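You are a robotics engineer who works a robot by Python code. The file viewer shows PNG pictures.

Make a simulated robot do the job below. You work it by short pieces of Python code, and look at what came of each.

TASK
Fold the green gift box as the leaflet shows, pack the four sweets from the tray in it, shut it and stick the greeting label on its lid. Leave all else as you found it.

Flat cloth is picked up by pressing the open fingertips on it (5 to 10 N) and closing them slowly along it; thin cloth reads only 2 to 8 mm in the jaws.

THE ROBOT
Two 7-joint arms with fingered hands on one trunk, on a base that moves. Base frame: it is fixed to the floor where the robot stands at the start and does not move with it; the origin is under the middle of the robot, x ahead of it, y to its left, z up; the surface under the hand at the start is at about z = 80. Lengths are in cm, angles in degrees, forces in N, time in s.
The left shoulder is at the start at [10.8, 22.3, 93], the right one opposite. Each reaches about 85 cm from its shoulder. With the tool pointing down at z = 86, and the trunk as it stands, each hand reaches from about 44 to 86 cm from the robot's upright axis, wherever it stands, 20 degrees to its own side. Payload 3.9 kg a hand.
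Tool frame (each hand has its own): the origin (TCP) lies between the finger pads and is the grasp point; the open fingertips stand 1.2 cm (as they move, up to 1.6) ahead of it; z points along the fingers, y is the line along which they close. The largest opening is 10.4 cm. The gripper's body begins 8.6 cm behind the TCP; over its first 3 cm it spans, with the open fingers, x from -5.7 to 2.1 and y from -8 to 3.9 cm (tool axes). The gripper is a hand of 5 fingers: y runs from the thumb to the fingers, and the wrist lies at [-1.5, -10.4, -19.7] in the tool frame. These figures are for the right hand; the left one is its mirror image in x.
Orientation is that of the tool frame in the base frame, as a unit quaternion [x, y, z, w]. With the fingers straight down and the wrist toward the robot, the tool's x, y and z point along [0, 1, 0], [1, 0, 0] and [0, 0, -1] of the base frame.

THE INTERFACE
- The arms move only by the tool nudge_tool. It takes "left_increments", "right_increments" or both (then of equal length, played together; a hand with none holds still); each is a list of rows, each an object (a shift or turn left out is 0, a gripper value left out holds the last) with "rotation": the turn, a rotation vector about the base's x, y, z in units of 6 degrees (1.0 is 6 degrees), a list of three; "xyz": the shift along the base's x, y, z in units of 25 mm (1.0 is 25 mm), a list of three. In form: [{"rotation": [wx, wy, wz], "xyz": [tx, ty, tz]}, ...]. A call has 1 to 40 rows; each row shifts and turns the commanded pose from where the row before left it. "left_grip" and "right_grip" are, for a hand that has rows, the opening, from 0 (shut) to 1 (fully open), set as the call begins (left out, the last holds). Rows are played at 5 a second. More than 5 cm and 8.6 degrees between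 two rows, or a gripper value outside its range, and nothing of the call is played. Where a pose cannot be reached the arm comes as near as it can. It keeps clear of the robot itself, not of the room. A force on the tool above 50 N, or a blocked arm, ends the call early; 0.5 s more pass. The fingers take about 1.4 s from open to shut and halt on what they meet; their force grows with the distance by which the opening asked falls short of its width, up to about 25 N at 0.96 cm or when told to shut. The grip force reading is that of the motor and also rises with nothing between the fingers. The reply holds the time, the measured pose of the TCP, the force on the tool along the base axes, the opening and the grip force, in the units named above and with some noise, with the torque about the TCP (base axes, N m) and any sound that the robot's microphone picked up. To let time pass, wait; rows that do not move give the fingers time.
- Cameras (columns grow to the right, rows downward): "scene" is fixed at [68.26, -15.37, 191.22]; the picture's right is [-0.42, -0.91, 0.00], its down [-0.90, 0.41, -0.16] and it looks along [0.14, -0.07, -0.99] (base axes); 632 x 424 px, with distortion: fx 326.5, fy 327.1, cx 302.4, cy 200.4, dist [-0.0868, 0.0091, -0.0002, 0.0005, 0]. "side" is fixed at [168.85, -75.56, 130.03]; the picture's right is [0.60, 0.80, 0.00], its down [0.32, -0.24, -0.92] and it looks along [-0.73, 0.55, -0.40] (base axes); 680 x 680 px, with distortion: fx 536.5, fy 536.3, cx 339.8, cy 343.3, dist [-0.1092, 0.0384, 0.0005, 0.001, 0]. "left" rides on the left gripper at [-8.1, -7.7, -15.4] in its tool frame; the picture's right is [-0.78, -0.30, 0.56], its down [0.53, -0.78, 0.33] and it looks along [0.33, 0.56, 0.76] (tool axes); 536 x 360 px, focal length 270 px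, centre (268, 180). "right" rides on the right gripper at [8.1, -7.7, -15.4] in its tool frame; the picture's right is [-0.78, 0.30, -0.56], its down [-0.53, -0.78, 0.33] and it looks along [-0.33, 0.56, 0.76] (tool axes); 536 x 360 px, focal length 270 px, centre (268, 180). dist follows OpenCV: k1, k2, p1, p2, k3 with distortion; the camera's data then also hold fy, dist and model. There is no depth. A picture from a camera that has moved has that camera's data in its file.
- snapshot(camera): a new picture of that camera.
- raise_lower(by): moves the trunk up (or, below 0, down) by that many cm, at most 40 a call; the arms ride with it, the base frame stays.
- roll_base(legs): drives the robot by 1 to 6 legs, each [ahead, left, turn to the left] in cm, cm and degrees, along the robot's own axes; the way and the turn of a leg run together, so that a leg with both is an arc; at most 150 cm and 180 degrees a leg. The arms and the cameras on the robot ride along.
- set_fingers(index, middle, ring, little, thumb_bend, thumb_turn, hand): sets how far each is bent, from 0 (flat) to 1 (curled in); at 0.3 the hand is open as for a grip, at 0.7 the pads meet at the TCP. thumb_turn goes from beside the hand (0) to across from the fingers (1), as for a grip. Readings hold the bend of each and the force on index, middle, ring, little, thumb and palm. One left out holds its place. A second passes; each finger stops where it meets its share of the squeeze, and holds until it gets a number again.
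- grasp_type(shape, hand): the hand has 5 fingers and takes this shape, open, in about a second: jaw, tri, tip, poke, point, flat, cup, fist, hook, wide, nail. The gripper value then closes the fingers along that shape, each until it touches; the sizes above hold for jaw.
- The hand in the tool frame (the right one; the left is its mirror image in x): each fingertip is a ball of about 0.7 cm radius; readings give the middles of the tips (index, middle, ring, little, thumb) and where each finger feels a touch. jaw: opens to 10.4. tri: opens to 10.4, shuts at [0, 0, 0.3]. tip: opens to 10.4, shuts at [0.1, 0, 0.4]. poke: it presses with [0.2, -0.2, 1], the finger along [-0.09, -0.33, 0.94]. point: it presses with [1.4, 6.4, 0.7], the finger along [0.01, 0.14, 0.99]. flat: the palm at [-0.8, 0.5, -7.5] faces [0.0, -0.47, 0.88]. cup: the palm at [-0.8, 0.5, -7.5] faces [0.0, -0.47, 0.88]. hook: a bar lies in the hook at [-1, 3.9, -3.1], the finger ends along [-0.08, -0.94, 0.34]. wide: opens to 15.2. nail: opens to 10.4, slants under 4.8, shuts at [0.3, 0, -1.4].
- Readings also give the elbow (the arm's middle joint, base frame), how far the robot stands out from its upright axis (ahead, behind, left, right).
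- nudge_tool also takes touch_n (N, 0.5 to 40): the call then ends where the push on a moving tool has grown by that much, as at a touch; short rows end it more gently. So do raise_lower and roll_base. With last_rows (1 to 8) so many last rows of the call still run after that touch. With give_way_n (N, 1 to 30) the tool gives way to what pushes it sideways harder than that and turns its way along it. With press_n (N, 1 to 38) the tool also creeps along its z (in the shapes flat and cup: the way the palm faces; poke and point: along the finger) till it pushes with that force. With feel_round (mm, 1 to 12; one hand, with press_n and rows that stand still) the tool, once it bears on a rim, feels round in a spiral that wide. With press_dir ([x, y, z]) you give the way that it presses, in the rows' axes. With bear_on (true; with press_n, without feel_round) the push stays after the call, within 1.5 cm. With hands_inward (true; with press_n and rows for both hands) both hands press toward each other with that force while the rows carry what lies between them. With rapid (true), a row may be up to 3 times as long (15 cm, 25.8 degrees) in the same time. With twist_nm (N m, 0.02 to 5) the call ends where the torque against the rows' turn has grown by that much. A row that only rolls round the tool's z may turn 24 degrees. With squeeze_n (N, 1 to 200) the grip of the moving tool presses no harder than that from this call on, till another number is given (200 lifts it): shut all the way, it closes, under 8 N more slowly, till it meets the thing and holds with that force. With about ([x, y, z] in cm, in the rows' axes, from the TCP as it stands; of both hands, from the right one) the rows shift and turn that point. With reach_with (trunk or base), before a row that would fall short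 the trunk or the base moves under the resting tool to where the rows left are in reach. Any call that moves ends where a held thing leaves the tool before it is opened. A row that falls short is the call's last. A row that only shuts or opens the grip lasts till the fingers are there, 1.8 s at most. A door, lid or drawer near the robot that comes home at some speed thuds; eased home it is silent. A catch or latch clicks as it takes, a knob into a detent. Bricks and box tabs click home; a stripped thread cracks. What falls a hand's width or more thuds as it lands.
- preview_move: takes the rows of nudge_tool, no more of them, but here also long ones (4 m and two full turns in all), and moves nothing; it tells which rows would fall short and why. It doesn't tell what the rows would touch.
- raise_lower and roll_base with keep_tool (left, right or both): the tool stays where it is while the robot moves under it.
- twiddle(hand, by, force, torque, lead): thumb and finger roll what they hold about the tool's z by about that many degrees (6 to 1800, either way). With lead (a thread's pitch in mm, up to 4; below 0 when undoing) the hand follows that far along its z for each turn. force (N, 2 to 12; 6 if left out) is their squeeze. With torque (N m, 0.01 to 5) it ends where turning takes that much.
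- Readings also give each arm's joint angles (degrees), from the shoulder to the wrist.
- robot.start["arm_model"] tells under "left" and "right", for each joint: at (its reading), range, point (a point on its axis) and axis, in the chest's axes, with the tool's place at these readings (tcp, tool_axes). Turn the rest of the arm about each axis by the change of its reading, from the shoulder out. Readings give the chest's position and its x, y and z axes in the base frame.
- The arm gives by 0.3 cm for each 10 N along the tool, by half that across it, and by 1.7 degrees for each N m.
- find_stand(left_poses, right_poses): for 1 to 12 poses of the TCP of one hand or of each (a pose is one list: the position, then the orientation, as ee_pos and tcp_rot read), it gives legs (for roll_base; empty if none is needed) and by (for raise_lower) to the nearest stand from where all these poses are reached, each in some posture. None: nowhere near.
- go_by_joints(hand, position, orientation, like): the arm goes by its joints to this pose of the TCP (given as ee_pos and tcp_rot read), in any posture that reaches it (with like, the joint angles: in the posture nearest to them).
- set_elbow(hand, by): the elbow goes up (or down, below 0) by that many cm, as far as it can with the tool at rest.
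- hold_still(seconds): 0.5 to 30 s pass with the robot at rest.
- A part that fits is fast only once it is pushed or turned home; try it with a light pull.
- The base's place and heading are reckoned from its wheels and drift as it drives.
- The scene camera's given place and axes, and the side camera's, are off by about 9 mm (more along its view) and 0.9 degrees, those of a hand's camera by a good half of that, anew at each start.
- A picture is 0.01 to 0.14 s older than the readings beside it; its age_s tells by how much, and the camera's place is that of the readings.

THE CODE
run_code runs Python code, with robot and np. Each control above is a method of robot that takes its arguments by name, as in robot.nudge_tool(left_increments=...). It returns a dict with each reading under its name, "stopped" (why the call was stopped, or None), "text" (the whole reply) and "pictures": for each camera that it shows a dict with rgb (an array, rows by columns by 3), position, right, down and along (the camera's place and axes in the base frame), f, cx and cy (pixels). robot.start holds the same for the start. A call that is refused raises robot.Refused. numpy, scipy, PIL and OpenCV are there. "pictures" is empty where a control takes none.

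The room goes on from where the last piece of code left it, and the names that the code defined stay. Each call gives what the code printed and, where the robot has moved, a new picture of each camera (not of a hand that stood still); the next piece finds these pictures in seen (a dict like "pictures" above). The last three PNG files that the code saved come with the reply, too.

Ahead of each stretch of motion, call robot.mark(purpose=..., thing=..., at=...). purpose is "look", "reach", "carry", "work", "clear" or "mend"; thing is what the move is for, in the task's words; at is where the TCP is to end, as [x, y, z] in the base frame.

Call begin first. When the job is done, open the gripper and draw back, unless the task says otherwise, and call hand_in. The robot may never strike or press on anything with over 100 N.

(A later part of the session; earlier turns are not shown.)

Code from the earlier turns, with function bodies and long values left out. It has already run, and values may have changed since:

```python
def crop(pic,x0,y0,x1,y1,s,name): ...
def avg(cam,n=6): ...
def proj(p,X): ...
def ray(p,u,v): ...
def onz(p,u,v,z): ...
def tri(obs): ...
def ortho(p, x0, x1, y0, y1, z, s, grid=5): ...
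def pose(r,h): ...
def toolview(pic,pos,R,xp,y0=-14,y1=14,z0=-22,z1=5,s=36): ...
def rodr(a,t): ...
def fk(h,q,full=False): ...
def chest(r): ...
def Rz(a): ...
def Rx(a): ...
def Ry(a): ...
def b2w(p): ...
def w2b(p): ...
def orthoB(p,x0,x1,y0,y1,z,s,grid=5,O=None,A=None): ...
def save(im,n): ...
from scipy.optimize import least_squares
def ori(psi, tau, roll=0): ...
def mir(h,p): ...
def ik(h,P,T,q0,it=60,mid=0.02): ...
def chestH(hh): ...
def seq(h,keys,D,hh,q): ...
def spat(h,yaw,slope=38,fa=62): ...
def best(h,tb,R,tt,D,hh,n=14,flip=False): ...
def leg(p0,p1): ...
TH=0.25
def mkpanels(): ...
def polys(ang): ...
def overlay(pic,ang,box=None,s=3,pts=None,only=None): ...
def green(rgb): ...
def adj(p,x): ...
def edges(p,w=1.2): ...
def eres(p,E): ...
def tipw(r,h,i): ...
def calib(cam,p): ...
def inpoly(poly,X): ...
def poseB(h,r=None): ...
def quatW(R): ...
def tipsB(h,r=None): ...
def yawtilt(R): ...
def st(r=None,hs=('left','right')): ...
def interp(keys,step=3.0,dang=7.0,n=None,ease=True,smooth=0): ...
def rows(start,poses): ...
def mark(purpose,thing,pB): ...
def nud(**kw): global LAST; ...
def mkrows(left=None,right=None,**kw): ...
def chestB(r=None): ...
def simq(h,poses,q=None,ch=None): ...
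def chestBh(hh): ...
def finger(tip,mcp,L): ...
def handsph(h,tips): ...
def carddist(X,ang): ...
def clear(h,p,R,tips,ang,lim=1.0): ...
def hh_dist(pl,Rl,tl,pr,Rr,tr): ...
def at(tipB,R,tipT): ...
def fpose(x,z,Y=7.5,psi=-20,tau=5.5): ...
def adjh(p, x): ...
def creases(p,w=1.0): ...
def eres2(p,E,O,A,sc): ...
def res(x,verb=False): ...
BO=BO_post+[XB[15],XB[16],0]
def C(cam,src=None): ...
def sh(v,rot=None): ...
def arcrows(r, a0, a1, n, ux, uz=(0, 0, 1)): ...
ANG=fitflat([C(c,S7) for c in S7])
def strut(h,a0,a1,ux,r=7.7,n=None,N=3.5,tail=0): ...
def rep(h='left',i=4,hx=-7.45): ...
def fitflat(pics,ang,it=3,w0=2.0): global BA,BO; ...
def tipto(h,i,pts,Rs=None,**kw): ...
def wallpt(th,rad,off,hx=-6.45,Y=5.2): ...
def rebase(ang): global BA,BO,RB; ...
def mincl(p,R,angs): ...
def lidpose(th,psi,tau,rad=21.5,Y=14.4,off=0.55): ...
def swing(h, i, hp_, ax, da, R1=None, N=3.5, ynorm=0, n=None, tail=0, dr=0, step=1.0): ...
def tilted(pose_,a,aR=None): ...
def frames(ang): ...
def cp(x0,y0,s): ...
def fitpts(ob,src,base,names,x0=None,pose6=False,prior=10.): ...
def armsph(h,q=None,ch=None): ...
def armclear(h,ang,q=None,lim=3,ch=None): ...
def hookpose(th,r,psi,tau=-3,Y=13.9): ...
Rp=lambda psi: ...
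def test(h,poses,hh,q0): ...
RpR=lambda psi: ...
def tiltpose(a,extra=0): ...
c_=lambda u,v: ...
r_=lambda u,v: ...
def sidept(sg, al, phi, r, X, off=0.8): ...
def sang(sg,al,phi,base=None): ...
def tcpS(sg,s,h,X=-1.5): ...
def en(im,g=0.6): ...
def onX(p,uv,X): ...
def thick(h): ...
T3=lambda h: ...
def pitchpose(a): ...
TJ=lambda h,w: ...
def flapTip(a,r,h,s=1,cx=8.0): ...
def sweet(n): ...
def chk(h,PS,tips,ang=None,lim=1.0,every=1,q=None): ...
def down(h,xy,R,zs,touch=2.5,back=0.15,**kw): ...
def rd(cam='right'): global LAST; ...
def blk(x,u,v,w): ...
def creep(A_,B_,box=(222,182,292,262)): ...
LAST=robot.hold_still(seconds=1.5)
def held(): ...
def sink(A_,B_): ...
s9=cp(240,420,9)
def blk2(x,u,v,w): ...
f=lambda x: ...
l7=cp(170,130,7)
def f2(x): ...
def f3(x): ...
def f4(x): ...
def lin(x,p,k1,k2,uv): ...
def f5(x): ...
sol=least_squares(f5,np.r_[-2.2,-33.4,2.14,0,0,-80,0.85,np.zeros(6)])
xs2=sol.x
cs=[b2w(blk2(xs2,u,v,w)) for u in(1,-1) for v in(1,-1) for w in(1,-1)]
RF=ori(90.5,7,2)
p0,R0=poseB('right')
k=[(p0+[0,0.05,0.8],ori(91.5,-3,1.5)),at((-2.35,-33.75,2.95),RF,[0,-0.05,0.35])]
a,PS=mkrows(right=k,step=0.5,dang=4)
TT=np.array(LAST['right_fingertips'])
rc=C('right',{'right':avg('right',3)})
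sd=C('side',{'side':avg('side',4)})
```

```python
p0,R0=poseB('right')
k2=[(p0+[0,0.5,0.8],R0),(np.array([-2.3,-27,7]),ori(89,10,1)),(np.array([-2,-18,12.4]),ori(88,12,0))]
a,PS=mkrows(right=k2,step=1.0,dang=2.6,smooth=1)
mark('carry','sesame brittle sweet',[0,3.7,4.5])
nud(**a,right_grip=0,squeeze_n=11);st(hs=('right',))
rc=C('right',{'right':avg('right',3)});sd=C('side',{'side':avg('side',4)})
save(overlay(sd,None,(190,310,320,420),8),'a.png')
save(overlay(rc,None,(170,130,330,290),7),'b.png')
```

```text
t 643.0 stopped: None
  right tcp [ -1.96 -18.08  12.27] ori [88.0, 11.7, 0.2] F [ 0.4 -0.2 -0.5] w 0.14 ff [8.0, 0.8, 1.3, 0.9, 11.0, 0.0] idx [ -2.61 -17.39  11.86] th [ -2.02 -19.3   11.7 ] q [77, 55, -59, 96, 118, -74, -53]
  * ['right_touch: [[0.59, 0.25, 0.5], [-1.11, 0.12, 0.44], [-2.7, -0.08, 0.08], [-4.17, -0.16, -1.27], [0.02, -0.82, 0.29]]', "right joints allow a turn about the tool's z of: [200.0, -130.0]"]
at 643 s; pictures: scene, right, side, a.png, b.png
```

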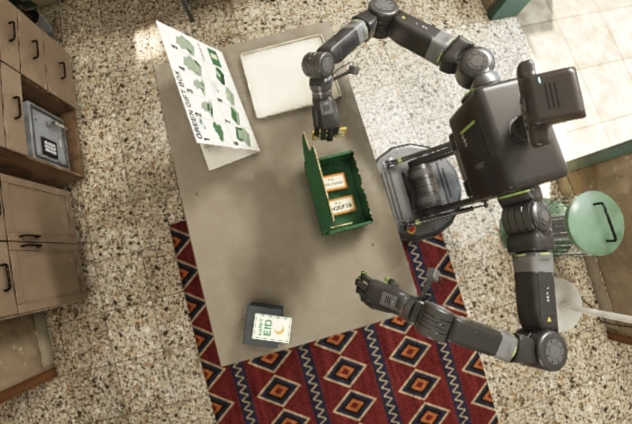

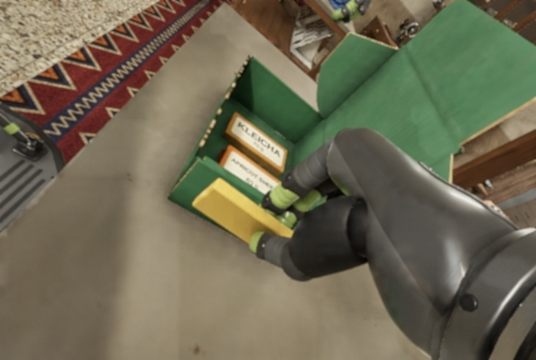

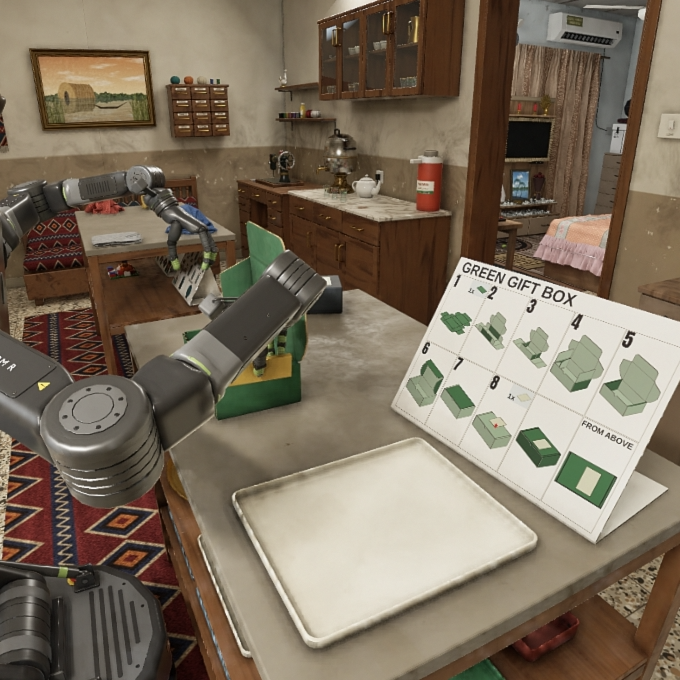

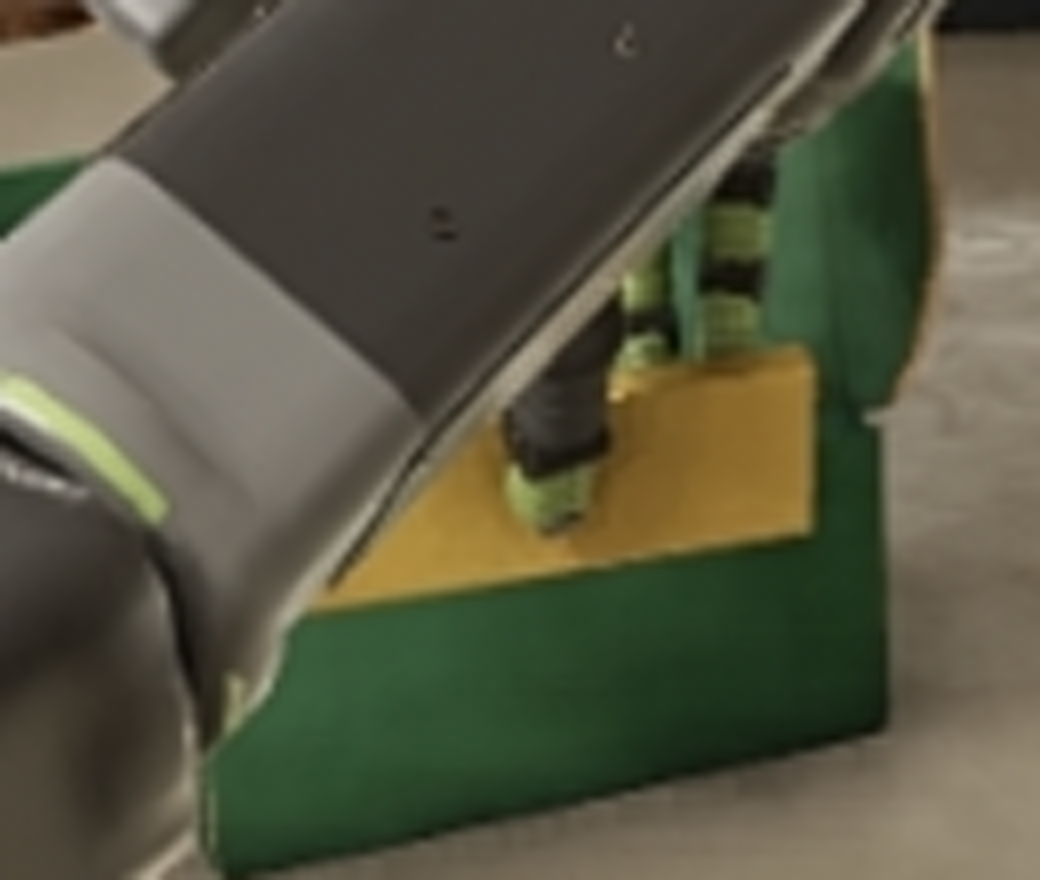

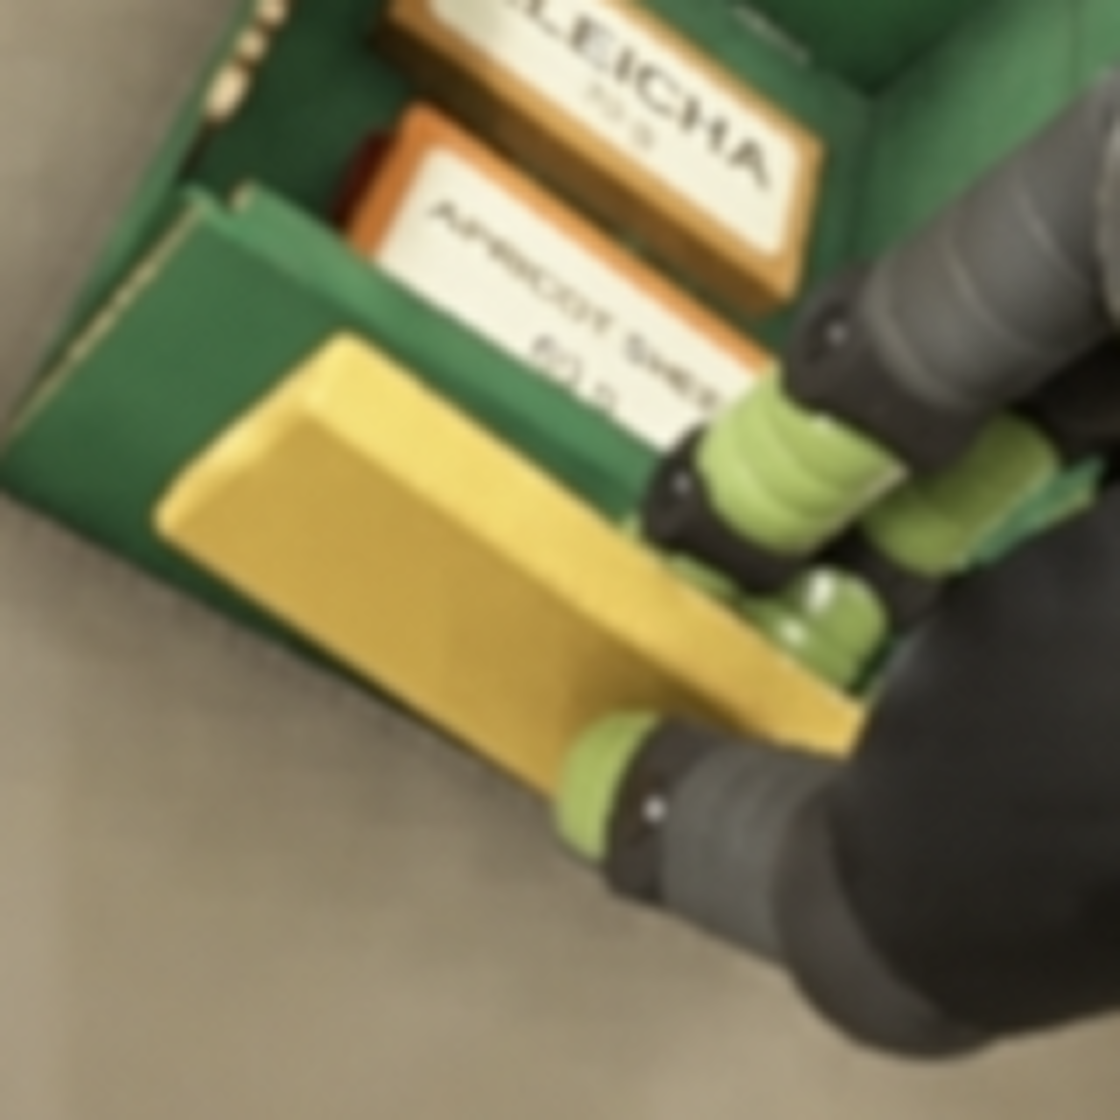

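```python
s8=cp(190,310,8)
obs=[(rc,(-1,-1,-1),l7(297,402)),(rc,(-1,-1,1),l7(345,328)),(rc,(-1,1,-1),l7(153,524)),(sd,(1,1,-1),s8(811,533)),(sd,(1,-1,-1),s8(816,368))]
def f6(x):
    r=[]
    for p,k,uv in obs:
        off=x[7:10] if p is sd else x[10:13]
        r+=list((proj(p,b2w(blk2(x,*k)+off))-uv)/0.6)
    r+=[(x[6]-0.87)/0.03]+list((x[7:10]-[0,0.1,.2])/0.25)+list((x[10:13]-[0,-.15,0])/0.1)
    r+=[lin(x,rc,(-1,-1,1),(1,-1,1),l7(865,712)),lin(x,rc,(-1,1,-1),(1,1,-1),l7(555,798)),lin(x,sd,(-1,1,-1),(1,1,-1),s8(300,612))]
    return np.array(r)
sol=least_squares(f6,np.r_[-2,-18,11,0,0,-75,0.85,np.zeros(6)]);xs2=sol.x;print(np.round(xs2,2),np.round(np.sqrt(np.mean(sol.fun**2)),2))
p0,R0=poseB('right');KC=[(u,v,w) for u in(1,-1) for v in(1,-1) for w in(1,-1)]
BT=np.array([R0.T@(blk2(xs2,*k)-p0) for k in KC]);print(np.round(np.c_[KC,BT],2))
TT=np.array(LAST['right_fingertips'])
for ps,ta,ro in [(87,28,-4),(87,28,-6),(85,32,-6)]:
    R=ori(ps,ta,ro);foot=(BT[1]+BT[5])/2;p=np.array([0.1,5.3,1.9])-R@foot
    print(ps,ta,ro,np.round(p,1),np.round(p+BT[[1,5,3,7]]@R.T,1).tolist(),clear('right',p,R,TT,ANG,1.5),simq('right',interp([(p0,R0),(p,R)]))[-1])
```

```text
[ -1.85 -18.44  11.28  -7.2   -0.74 -75.84   0.87   0.13   0.03   0.17
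  -0.02  -0.14   0.  ] 0.25
[[ 1.    1.    1.   -5.61 -0.49  2.82]
 [ 1.    1.   -1.   -5.53 -1.36  2.86]
 [ 1.   -1.    1.   -5.44 -0.67 -1.45]
 [ 1.   -1.   -1.   -5.37 -1.54 -1.41]
 [-1.    1.    1.    5.12  0.43  3.2 ]
 [-1.    1.   -1.    5.19 -0.44  3.24]
 [-1.   -1.    1.    5.28  0.25 -1.07]
 [-1.   -1.   -1.    5.36 -0.62 -1.03]]
87 28 -4 [-0.3  4.7  5. ] [[5.4, 4.5, 2.2], [-5.2, 6.1, 1.6], [4.9, 2.4, 5.9], [-5.8, 3.9, 5.2]] [] ([61, 27, -56, 93, 98, -52, -48], 0.0, 0)
87 28 -6 [-0.4  4.7  5. ] [[5.4, 4.5, 2.4], [-5.2, 6.1, 1.4], [4.7, 2.4, 6.1], [-5.9, 3.9, 5.0]] [] ([61, 28, -56, 95, 97, -51, -49], 0.0, 0)
85 32 -6 [-0.5  4.5  4.9] [[5.4, 4.3, 2.4], [-5.2, 6.3, 1.4], [4.6, 2.0, 5.9], [-5.9, 3.9, 4.9]] [] ([57, 29, -54, 96, 99, -48, -51], 0.0, 0)
at 643 s; pictures: none, as the robot has not moved
```

```python
print('kleicha rear corners',np.round(w2b(onz(rc,*l7(822,148),BO[2]+1.65)),1),np.round(w2b(onz(rc,*l7(795,290),BO[2]+1.65)),1))
RL=ori(92,28,-1.5);foot=(BT[1]+BT[5])/2;pe=np.array([-0.1,5.3,2.3])-RL@foot
print(np.round(pe+BT[[1,5,3,7]]@RL.T,1).tolist())
k2=[(np.array([-1.8,-11,12.8]),ori(89,15,-0.5)),(np.array([-1.2,-2,11.6]),ori(90,21,-1)),(np.array([pe[0]-0.2,pe[1]-0.8,8]),ori(91.5,26,-1.5)),(pe,RL)]
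a,PS=mkrows(right=k2,step=1.15,dang=2.6,smooth=1)
chk('right',PS['right'],TT,every=8)
bar=np.array([BT[1]*(1-t)+BT[5]*t for t in np.linspace(0,1,9)]+[BT[0]*(1-t)+BT[4]*t for t in np.linspace(0,1,9)])
cl=[round(float(min(d.min() for d in carddist(p+bar@R.T,ANG).values())),1) for p,R in PS['right']];print(cl)
if min(cl)>0.7:
    nud(**a);st(hs=('right',))
```

```text
kleicha rear corners [5.5 6.2 1.7] [5.4 1.  1.7]
[[5.3, 5.0, 2.4], [-5.5, 5.6, 2.2], [5.1, 2.8, 6.1], [-5.7, 3.4, 5.9]]
0 [ -1.9 -17.4  12.3] ([76, 53, -58, 96, 117, -75, -52], 0.0, 0) [] []
8 [-1.6 -8.6 12.5] ([72, 43, -53, 97, 110, -70, -44], 0.0, 0) [] []
16 [-1.  -0.  10.4] ([67, 31, -52, 94, 103, -65, -44], 0.0, 0) [] []
19 [-0.6  2.8  8.6] ([64, 26, -51, 92, 101, -63, -46], 0.0, 0) ['wristj/dustR 0.8'] ['fore/dustR 1.8']
20 [-0.5  3.6  7.9] ([63, 25, -51, 91, 100, -63, -48], 0.0, 0) ['wristj/dustR 0.6'] ['fore/dustR 1.6']
21 [-0.5  4.1  7. ] ([62, 24, -50, 90, 100, -62, -50], 0.0, 0) ['wristj/dustR 0.5'] ['fore/dustR 1.4']
22 [-0.4  4.4  6.1] ([60, 23, -50, 89, 100, -62, -52], 0.0, 0) ['wristj/dustR 0.4'] ['fore/dustR 1.6', 'elbow/table 1.8']
23 [-0.3  4.7  5.4] ([59, 23, -49, 88, 100, -62, -53], 0.0, 0) ['wristj/dustR 0.4'] ['fore/dustR 1.2', 'elbow/table 1.4']
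[4.2, 3.3, 2.3, 1.7, 1.4, 1.4, 1.6, 1.8, 1.7, 1.7, 1.7, 1.6, 1.6, 1.7, 1.7, 1.7, 1.8, 1.9, 2.0, 2.1, 2.2, 2.2, 2.2, 2.0]
t 648.3 stopped: None
  right tcp [-0.22  4.49  5.29] ori [91.9, 28.3, -1.7] F [-0.6  0.1 -1.3] w 0.28 ff [8.0, 1.5, 1.2, 0.6, 11.4, 0.1] idx [-0.78  5.31  5.1 ] th [-0.18  3.49  4.4 ] q [66, 28, -62, 88, 110, -53, -56]
  * ['right_touch: [[0.66, 0.3, 0.51], [-1.08, 0.08, 0.3], [-2.78, -0.02, 0.02], [-4.21, -0.32, -1.24], [-0.05, -0.76, 0.28]]', "right joints allow a turn about the tool's z of: [30.0, -130.0]"]
at 648 s; pictures: scene, right, side
```

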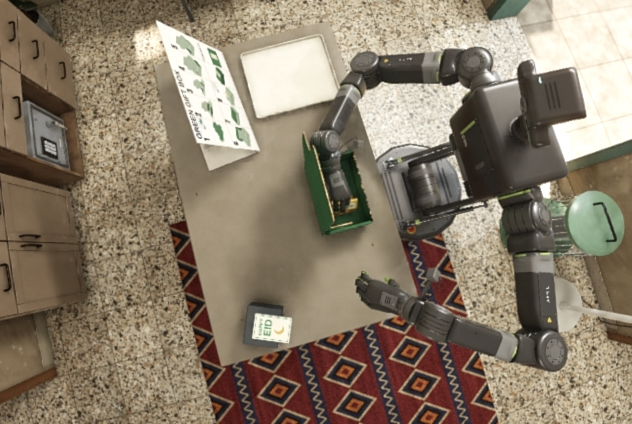

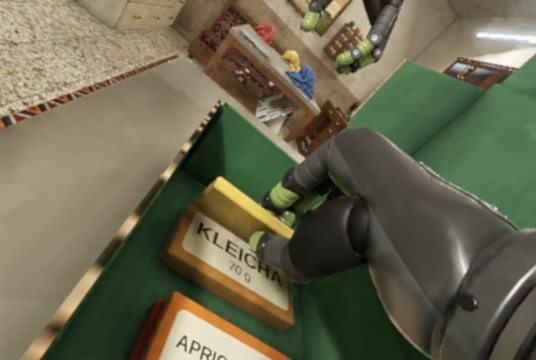

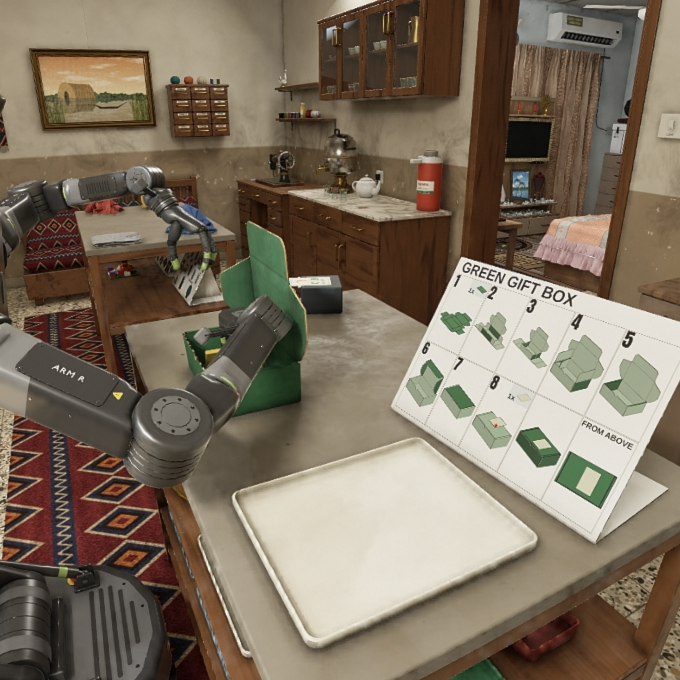

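```python
print('elbow',np.round(w2b(LAST['right_elbow']),1),armclear('right',ANG,lim=3))
p0,R0=poseB('right')
down('right',[p0[0]+0.1,p0[1]-0.1],R0,[5.05,4.85,4.7,4.55],touch=2,back=0.03);st(hs=('right',))
mark('clear','sesame brittle sweet',[-0.3,2.2,5.3])
nud(right_increments=[{},{},{}],right_grip=2.6/10.4);st(hs=('right',))
p0,R0=poseB('right')
nud(right_increments=rows((p0,R0),[(p0+[0,-y,z],R0) for y,z in((0.5,-0.05),(1.0,-0.1),(1.5,-0.1),(2.0,-0.05),(2.4,0.1))]));st(hs=('right',));print(np.round(tipsB('right'),1))
```

```text
elbow [-19.4 -35.9  13. ] ['fore/lid 2.2', 'fore/dustR 1.4']
t 649.5 stopped: None
  right tcp [-0.14  4.43  4.63] ori [91.9, 28.3, -1.7] F [ 0.1 -0.2  0.2] w 0.28 ff [8.7, 1.5, 1.3, 0.3, 11.6, 0.1] idx [-0.69  5.24  4.44] th [-0.1   3.42  3.74] q [66, 28, -63, 87, 111, -53, -58]
  * ['right_touch: [[0.65, 0.19, 0.51], [-0.97, 0.13, 0.32], [-2.7, -0.06, 0.02], [-4.16, -0.37, -1.22], [0.04, -0.69, 0.26]]', "right joints allow a turn about the tool's z of: [30.0, -130.0]"]
t 651.7 stopped: None
  right tcp [-0.14  4.6   4.63] ori [92.0, 28.2, -1.6] F [-0.  -0.8 -0.8] w 2.65 ff [0.1, 0.0, 0.1, 0.0, 0.3, 0.1] idx [-0.87  6.54  5.18] th [-0.04  2.69  3.27] q [66, 28, -63, 87, 111, -52, -58]
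  * ['left_mean force: [-0.04, -0.26, 0.23]', 'right_mean force: [0.22, 0.05, -0.04]', "right joints allow a turn about the tool's z of: [30.0, -130.0]"]
t 653.2 stopped: None
  right tcp [-0.1   2.05  4.9 ] ori [92.0, 28.2, -1.6] F [0.4 0.7 0.2] w 2.48 ff [0.0, 0.0, 0.0, 0.1, 0.0, 0.0] idx [-0.83  3.99  5.45] th [-0.03  0.27  3.58] q [65, 31, -61, 88, 112, -54, -59]
  * ["right joints allow a turn about the tool's z of: [30.0, -130.0]"]
[[-0.8  4.   5.4]
 [ 0.9  4.   5.5]
 [ 2.4  4.1  6. ]
 [ 4.1  3.6  7.2]
 [-0.   0.3  3.6]]
at 653 s; pictures: scene, right, side
```

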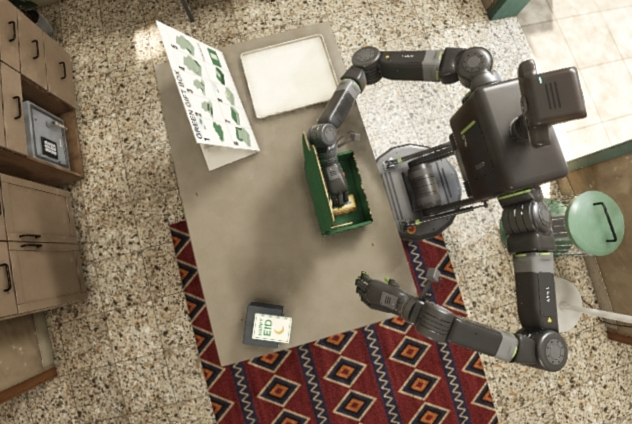

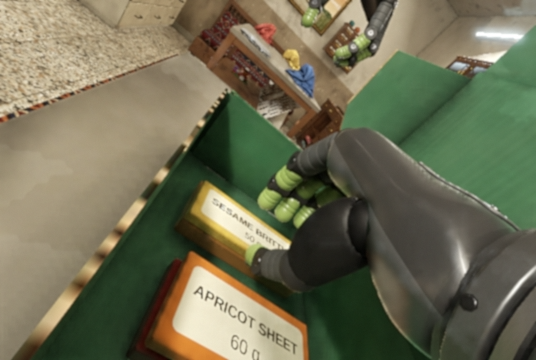

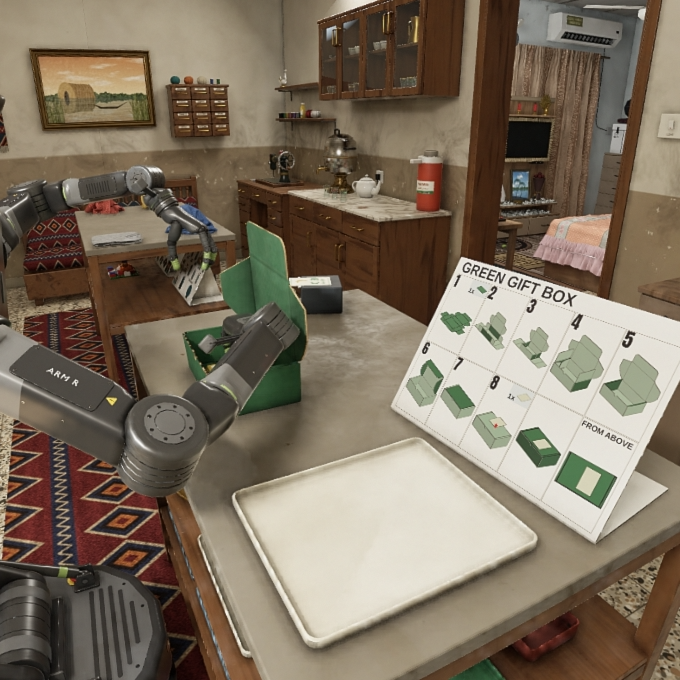

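```python
def lidTip(lam,a,r,x,side='R'):
    A=dict(ANG,lid=ANG['lid']+lam);A['dust'+side]=a;F=frames(A)['dust'+side];s=1 if side=='L' else -1
    return F[0]@[x,s*(11.05+r),TH/2-0.85]+F[1],A
RR=ori(0,0,45);TR=TJ('right',5.0);TLf=TJ('left',3.6)
t0,_=lidTip(0,3,6.0,22.9);print(t0)
p0,R0=poseB('right')
kr=[(np.array([-1.2,0.5,10]),ori(85,22,0)),(np.array([-3.5,-8,14]),ori(65,12,8)),(np.array([-2,-21,16]),ori(30,3,28)),at(t0+[1.8,-4.0,0.3],ori(5,0,43),TR[0]),at(t0+[1.5,-0.2,0],RR,TR[0])]
RLw=ori(-8,0,0)
kl=[(np.array([-3.5,26,17]),ori(-24,0,-14)),(np.array([-6.5,14,14]),ori(-14,0,-5)),(np.array([-7.7,4,11]),RLw),(np.array([-7.7,3,4.5]),RLw)]
a,PS=mkrows(left=kl,right=kr,step=3.2,dang=7,smooth=1)
chk('right',PS['right'],TR,every=5);chk('left',PS['left'],TLf,every=5)
print([hh_dist(l[0],l[1],TLf,r[0],r[1],TR)[0] for l,r in zip(PS['left'],PS['right'])])
```

```text
[  8.09163433 -17.08626277  15.23968078]
0 [-0.5  1.5  6.7] ([67, 32, -60, 92, 109, -55, -52], 0.0, 0) ['wristj/dustR 0.9'] ['fore/dustR 1.7']
5 [-3.2 -8.9 14. ] ([77, 50, -59, 111, 97, -61, -5], 0.0, 0) [] []
10 [ -1.7 -20.2  15.8] ([75, 65, -54, 106, 104, -63, 14], 0.0, 0) [] []
15 [  6.5 -19.8  15.3] ([71, 60, -54, 100, 92, -50, 44], 0.0, 0) [] []
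16 [  6.5 -18.   15.1] ([71, 59, -55, 103, 86, -49, 51], 0.0, 0) [] []
0 [-2.7 27.1 17.6] ([118, 76, -98, 113, 103, -60, 18], 0.0, 0) [] []
5 [-5.5 18.  15. ] ([107, 65, -87, 129, 76, -67, 55], 0.0, 0) [] []
10 [-7.2  8.4 12.3] ([105, 41, -90, 132, 62, -83, 84], 0.0, 0) [] []
15 [-7.7  3.2  5.8] ([101, 27, -99, 128, 51, -86, 97], 0.0, 0) [] []
16 [-7.7  3.   4.5] ([99, 27, -100, 127, 49, -86, 98], 0.0, 0) [] []
[20.5, 19.4, 19.2, 19.4, 19.9, 20.5, 21.2, 21.8, 22.6, 23.4, 23.7, 23.4, 23.2, 23.5, 22.8, 21.1, 19.2]
at 653 s; pictures: none, as the robot has not moved
```

```python
mark('reach','right dust flap of the lid',kr[-1][0])
nud(**a,left_grip=3.6/15.2,right_grip=5.0/10.4);st()
sd=avg('side',6);sc=avg('scene',6);rc=avg('right',4);lc=avg('left',4)
src={'side':sd,'scene':sc,'right':rc,'left':lc}
save(overlay(C('right',src),ANG,(0,0,400,360),3),'a.png')
save(overlay(C('left',src),ANG,(130,0,536,360),3),'b.png')
```

```text
t 657.9 stopped: None
  left tcp [-7.9   3.13  4.41] ori [-8.1, 0.0, -0.2] F [ 0.3  0.1 -0.9] w 3.5 ff [0.1, 0.0, 0.1, 0.0, 0.0, 0.1] idx [-5.52  2.19  4.04] th [-10.46   3.48   4.08] q [110, 25, -111, 128, 51, -77, 106]
  right tcp [  6.44 -17.89  14.87] ori [-0.1, -0.0, 45.0] F [ 0.  -0.7  0.6] w 4.75 ff [0.0, 0.0, 0.0, 0.0, 0.0, 0.0] idx [  9.64 -17.17  14.94] th [  3.08 -17.65  14.67] q [80, 62, -68, 103, 89, -42, 52]
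  * ["left joints allow a turn about the tool's z of: [60.0, -80.0]", "right joints allow a turn about the tool's z of: [160.0, -130.0]"]
at 658 s; pictures: scene, right, left, side, a.png, b.png
```

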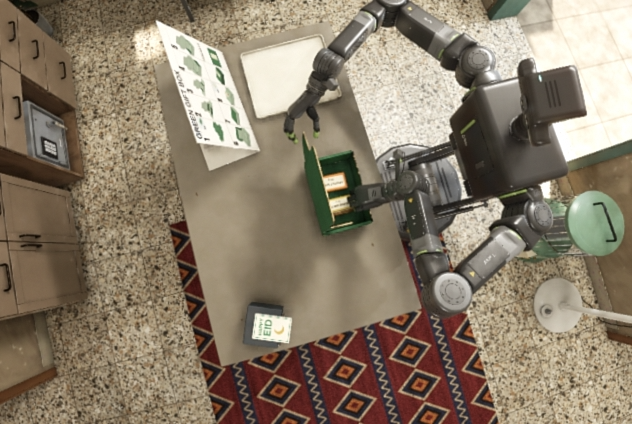

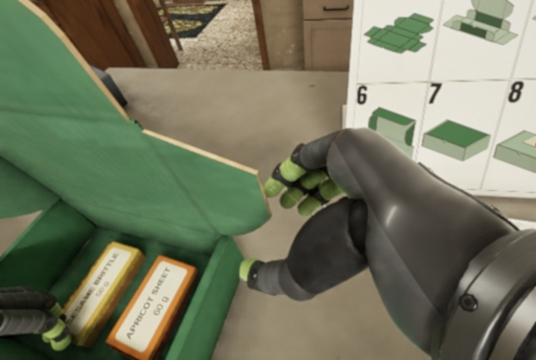

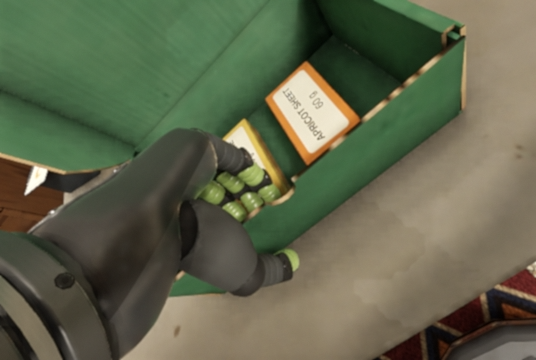

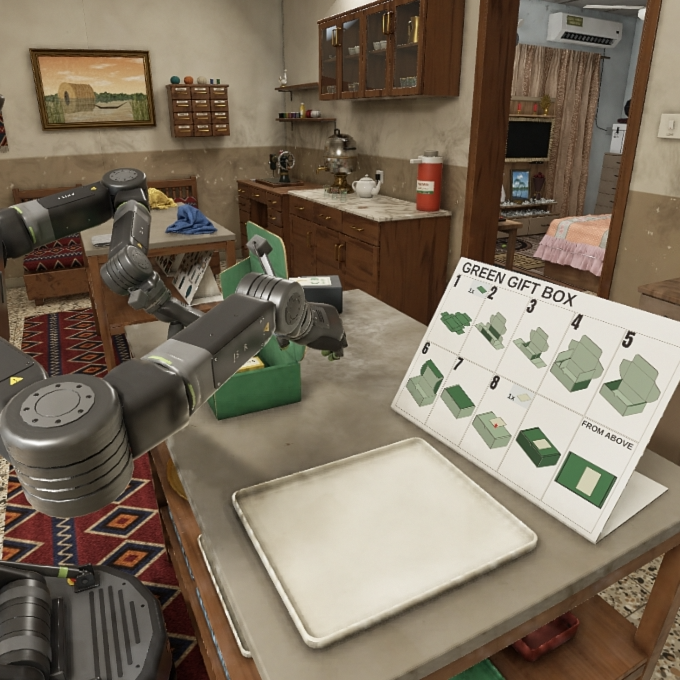

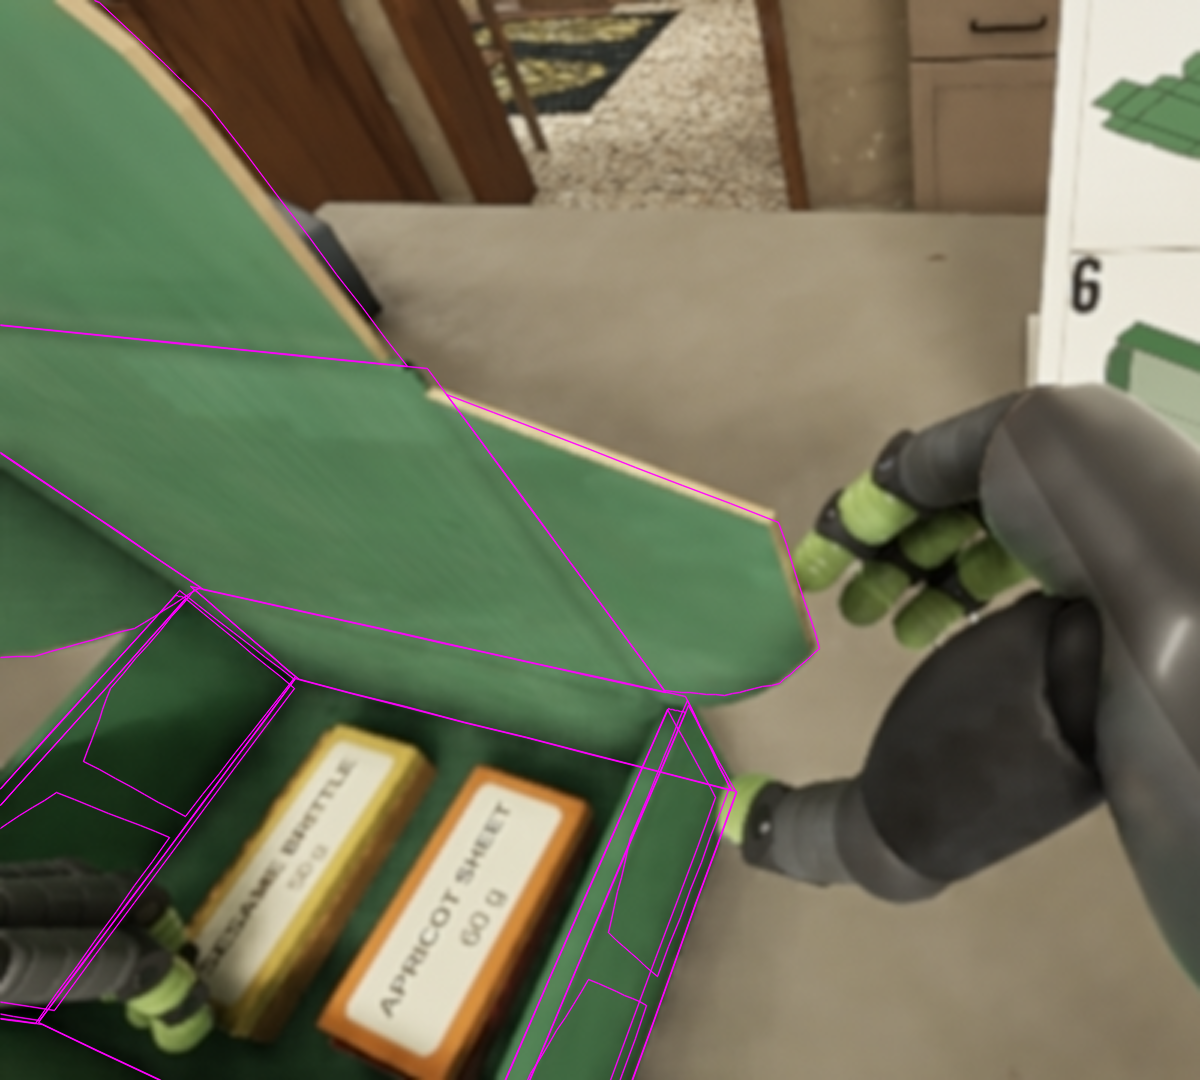

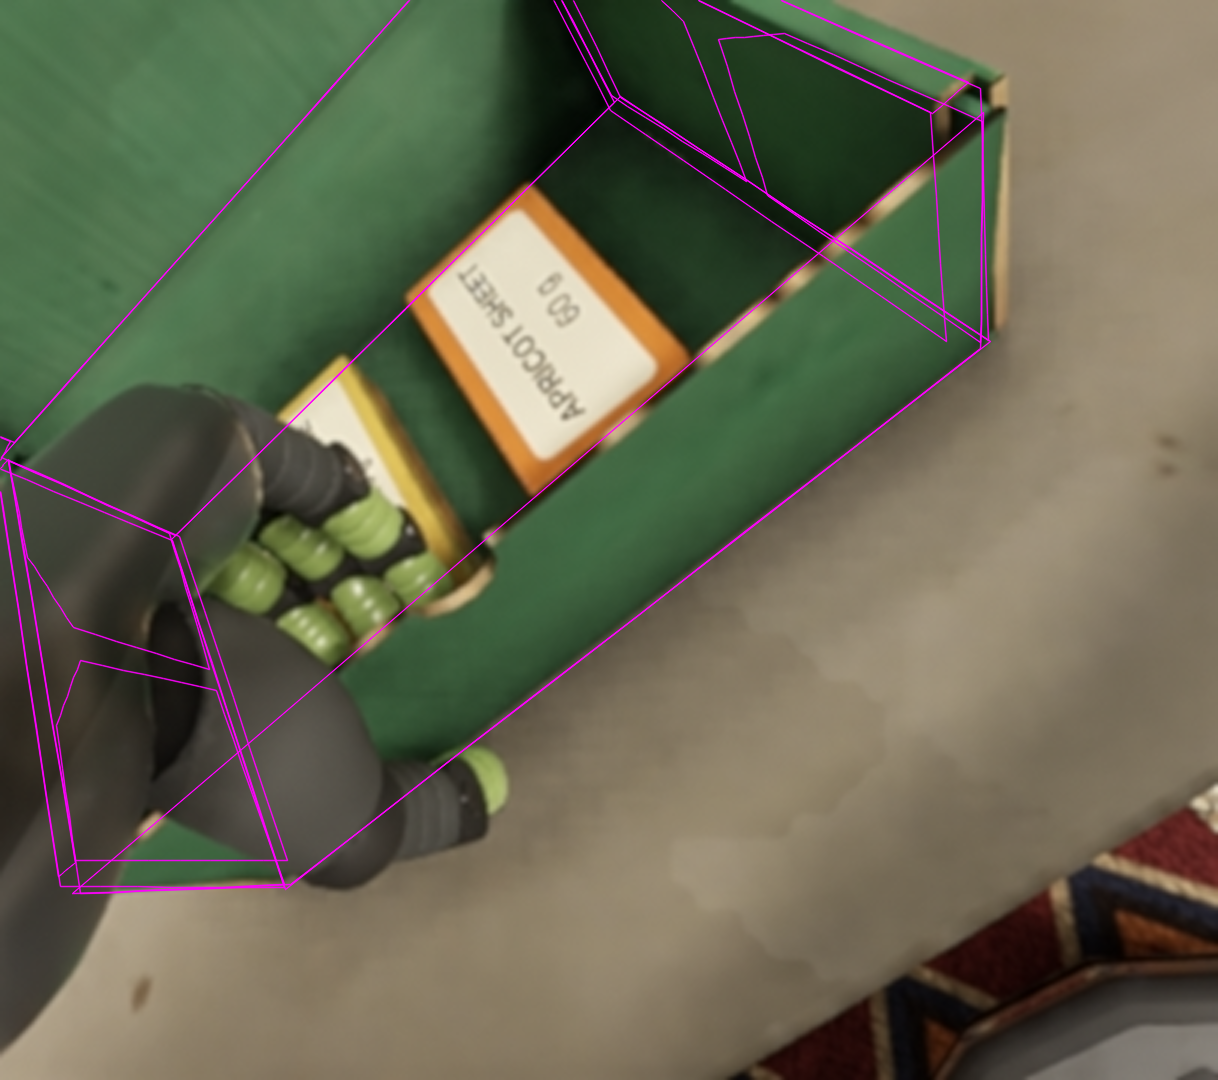

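```python
mark('work','hold the box by its front wall',poseB('left')[0])
nud(left_increments=[{}],left_grip=0,squeeze_n=200)
nud(left_increments=[{}]*6,press_n=16,press_dir=[0,0,-1],bear_on=True);st()
sd=avg('side',6);sc=avg('scene',6);rc=avg('right',4);lc=avg('left',4)
src={'side':sd,'scene':sc,'right':rc,'left':lc}
save(overlay(C('right',src),ANG,(0,0,400,360),3),'a.png')
save(overlay(C('left',src),ANG,(130,0,536,360),3),'b.png')
```

```text
t 661.2 stopped: None
  left tcp [-7.77  2.94  4.19] ori [-8.5, 0.5, -0.3] F [-2.5  2.3 18.6] w 0.0 ff [13.9, 7.8, 3.5, 0.1, 26.1, 0.1] idx [-7.22  2.64  3.88] th [-8.36  2.97  4.  ] q [109, 25, -112, 128, 50, -77, 106]
  right tcp [  6.43 -17.93  14.9 ] ori [0.1, 0.1, 45.0] F [ 0.5 -0.   0. ] w 4.75 ff [0.0, 0.0, 0.1, 0.0, 0.1, 0.0] idx [  9.63 -17.21  14.97] th [  3.07 -17.7   14.69] q [80, 62, -68, 103, 89, -42, 52]
  * ['left_mean force: [-2.64, -0.78, 11.25]', 'left_still pressing with: 16', 'left_touch: [[-0.31, 0.2, 0.39], [1.04, 0.08, 0.41], [2.72, -0.24, -0.1], -, [-0.07, -0.23, 0.26]]', 'right_mean force: [-0.08, -0.03, -0.1]', "left joints allow a turn about the tool's z of: [60.0, -80.0]"]
at 661 s; pictures: scene, left, side, a.png, b.png
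```

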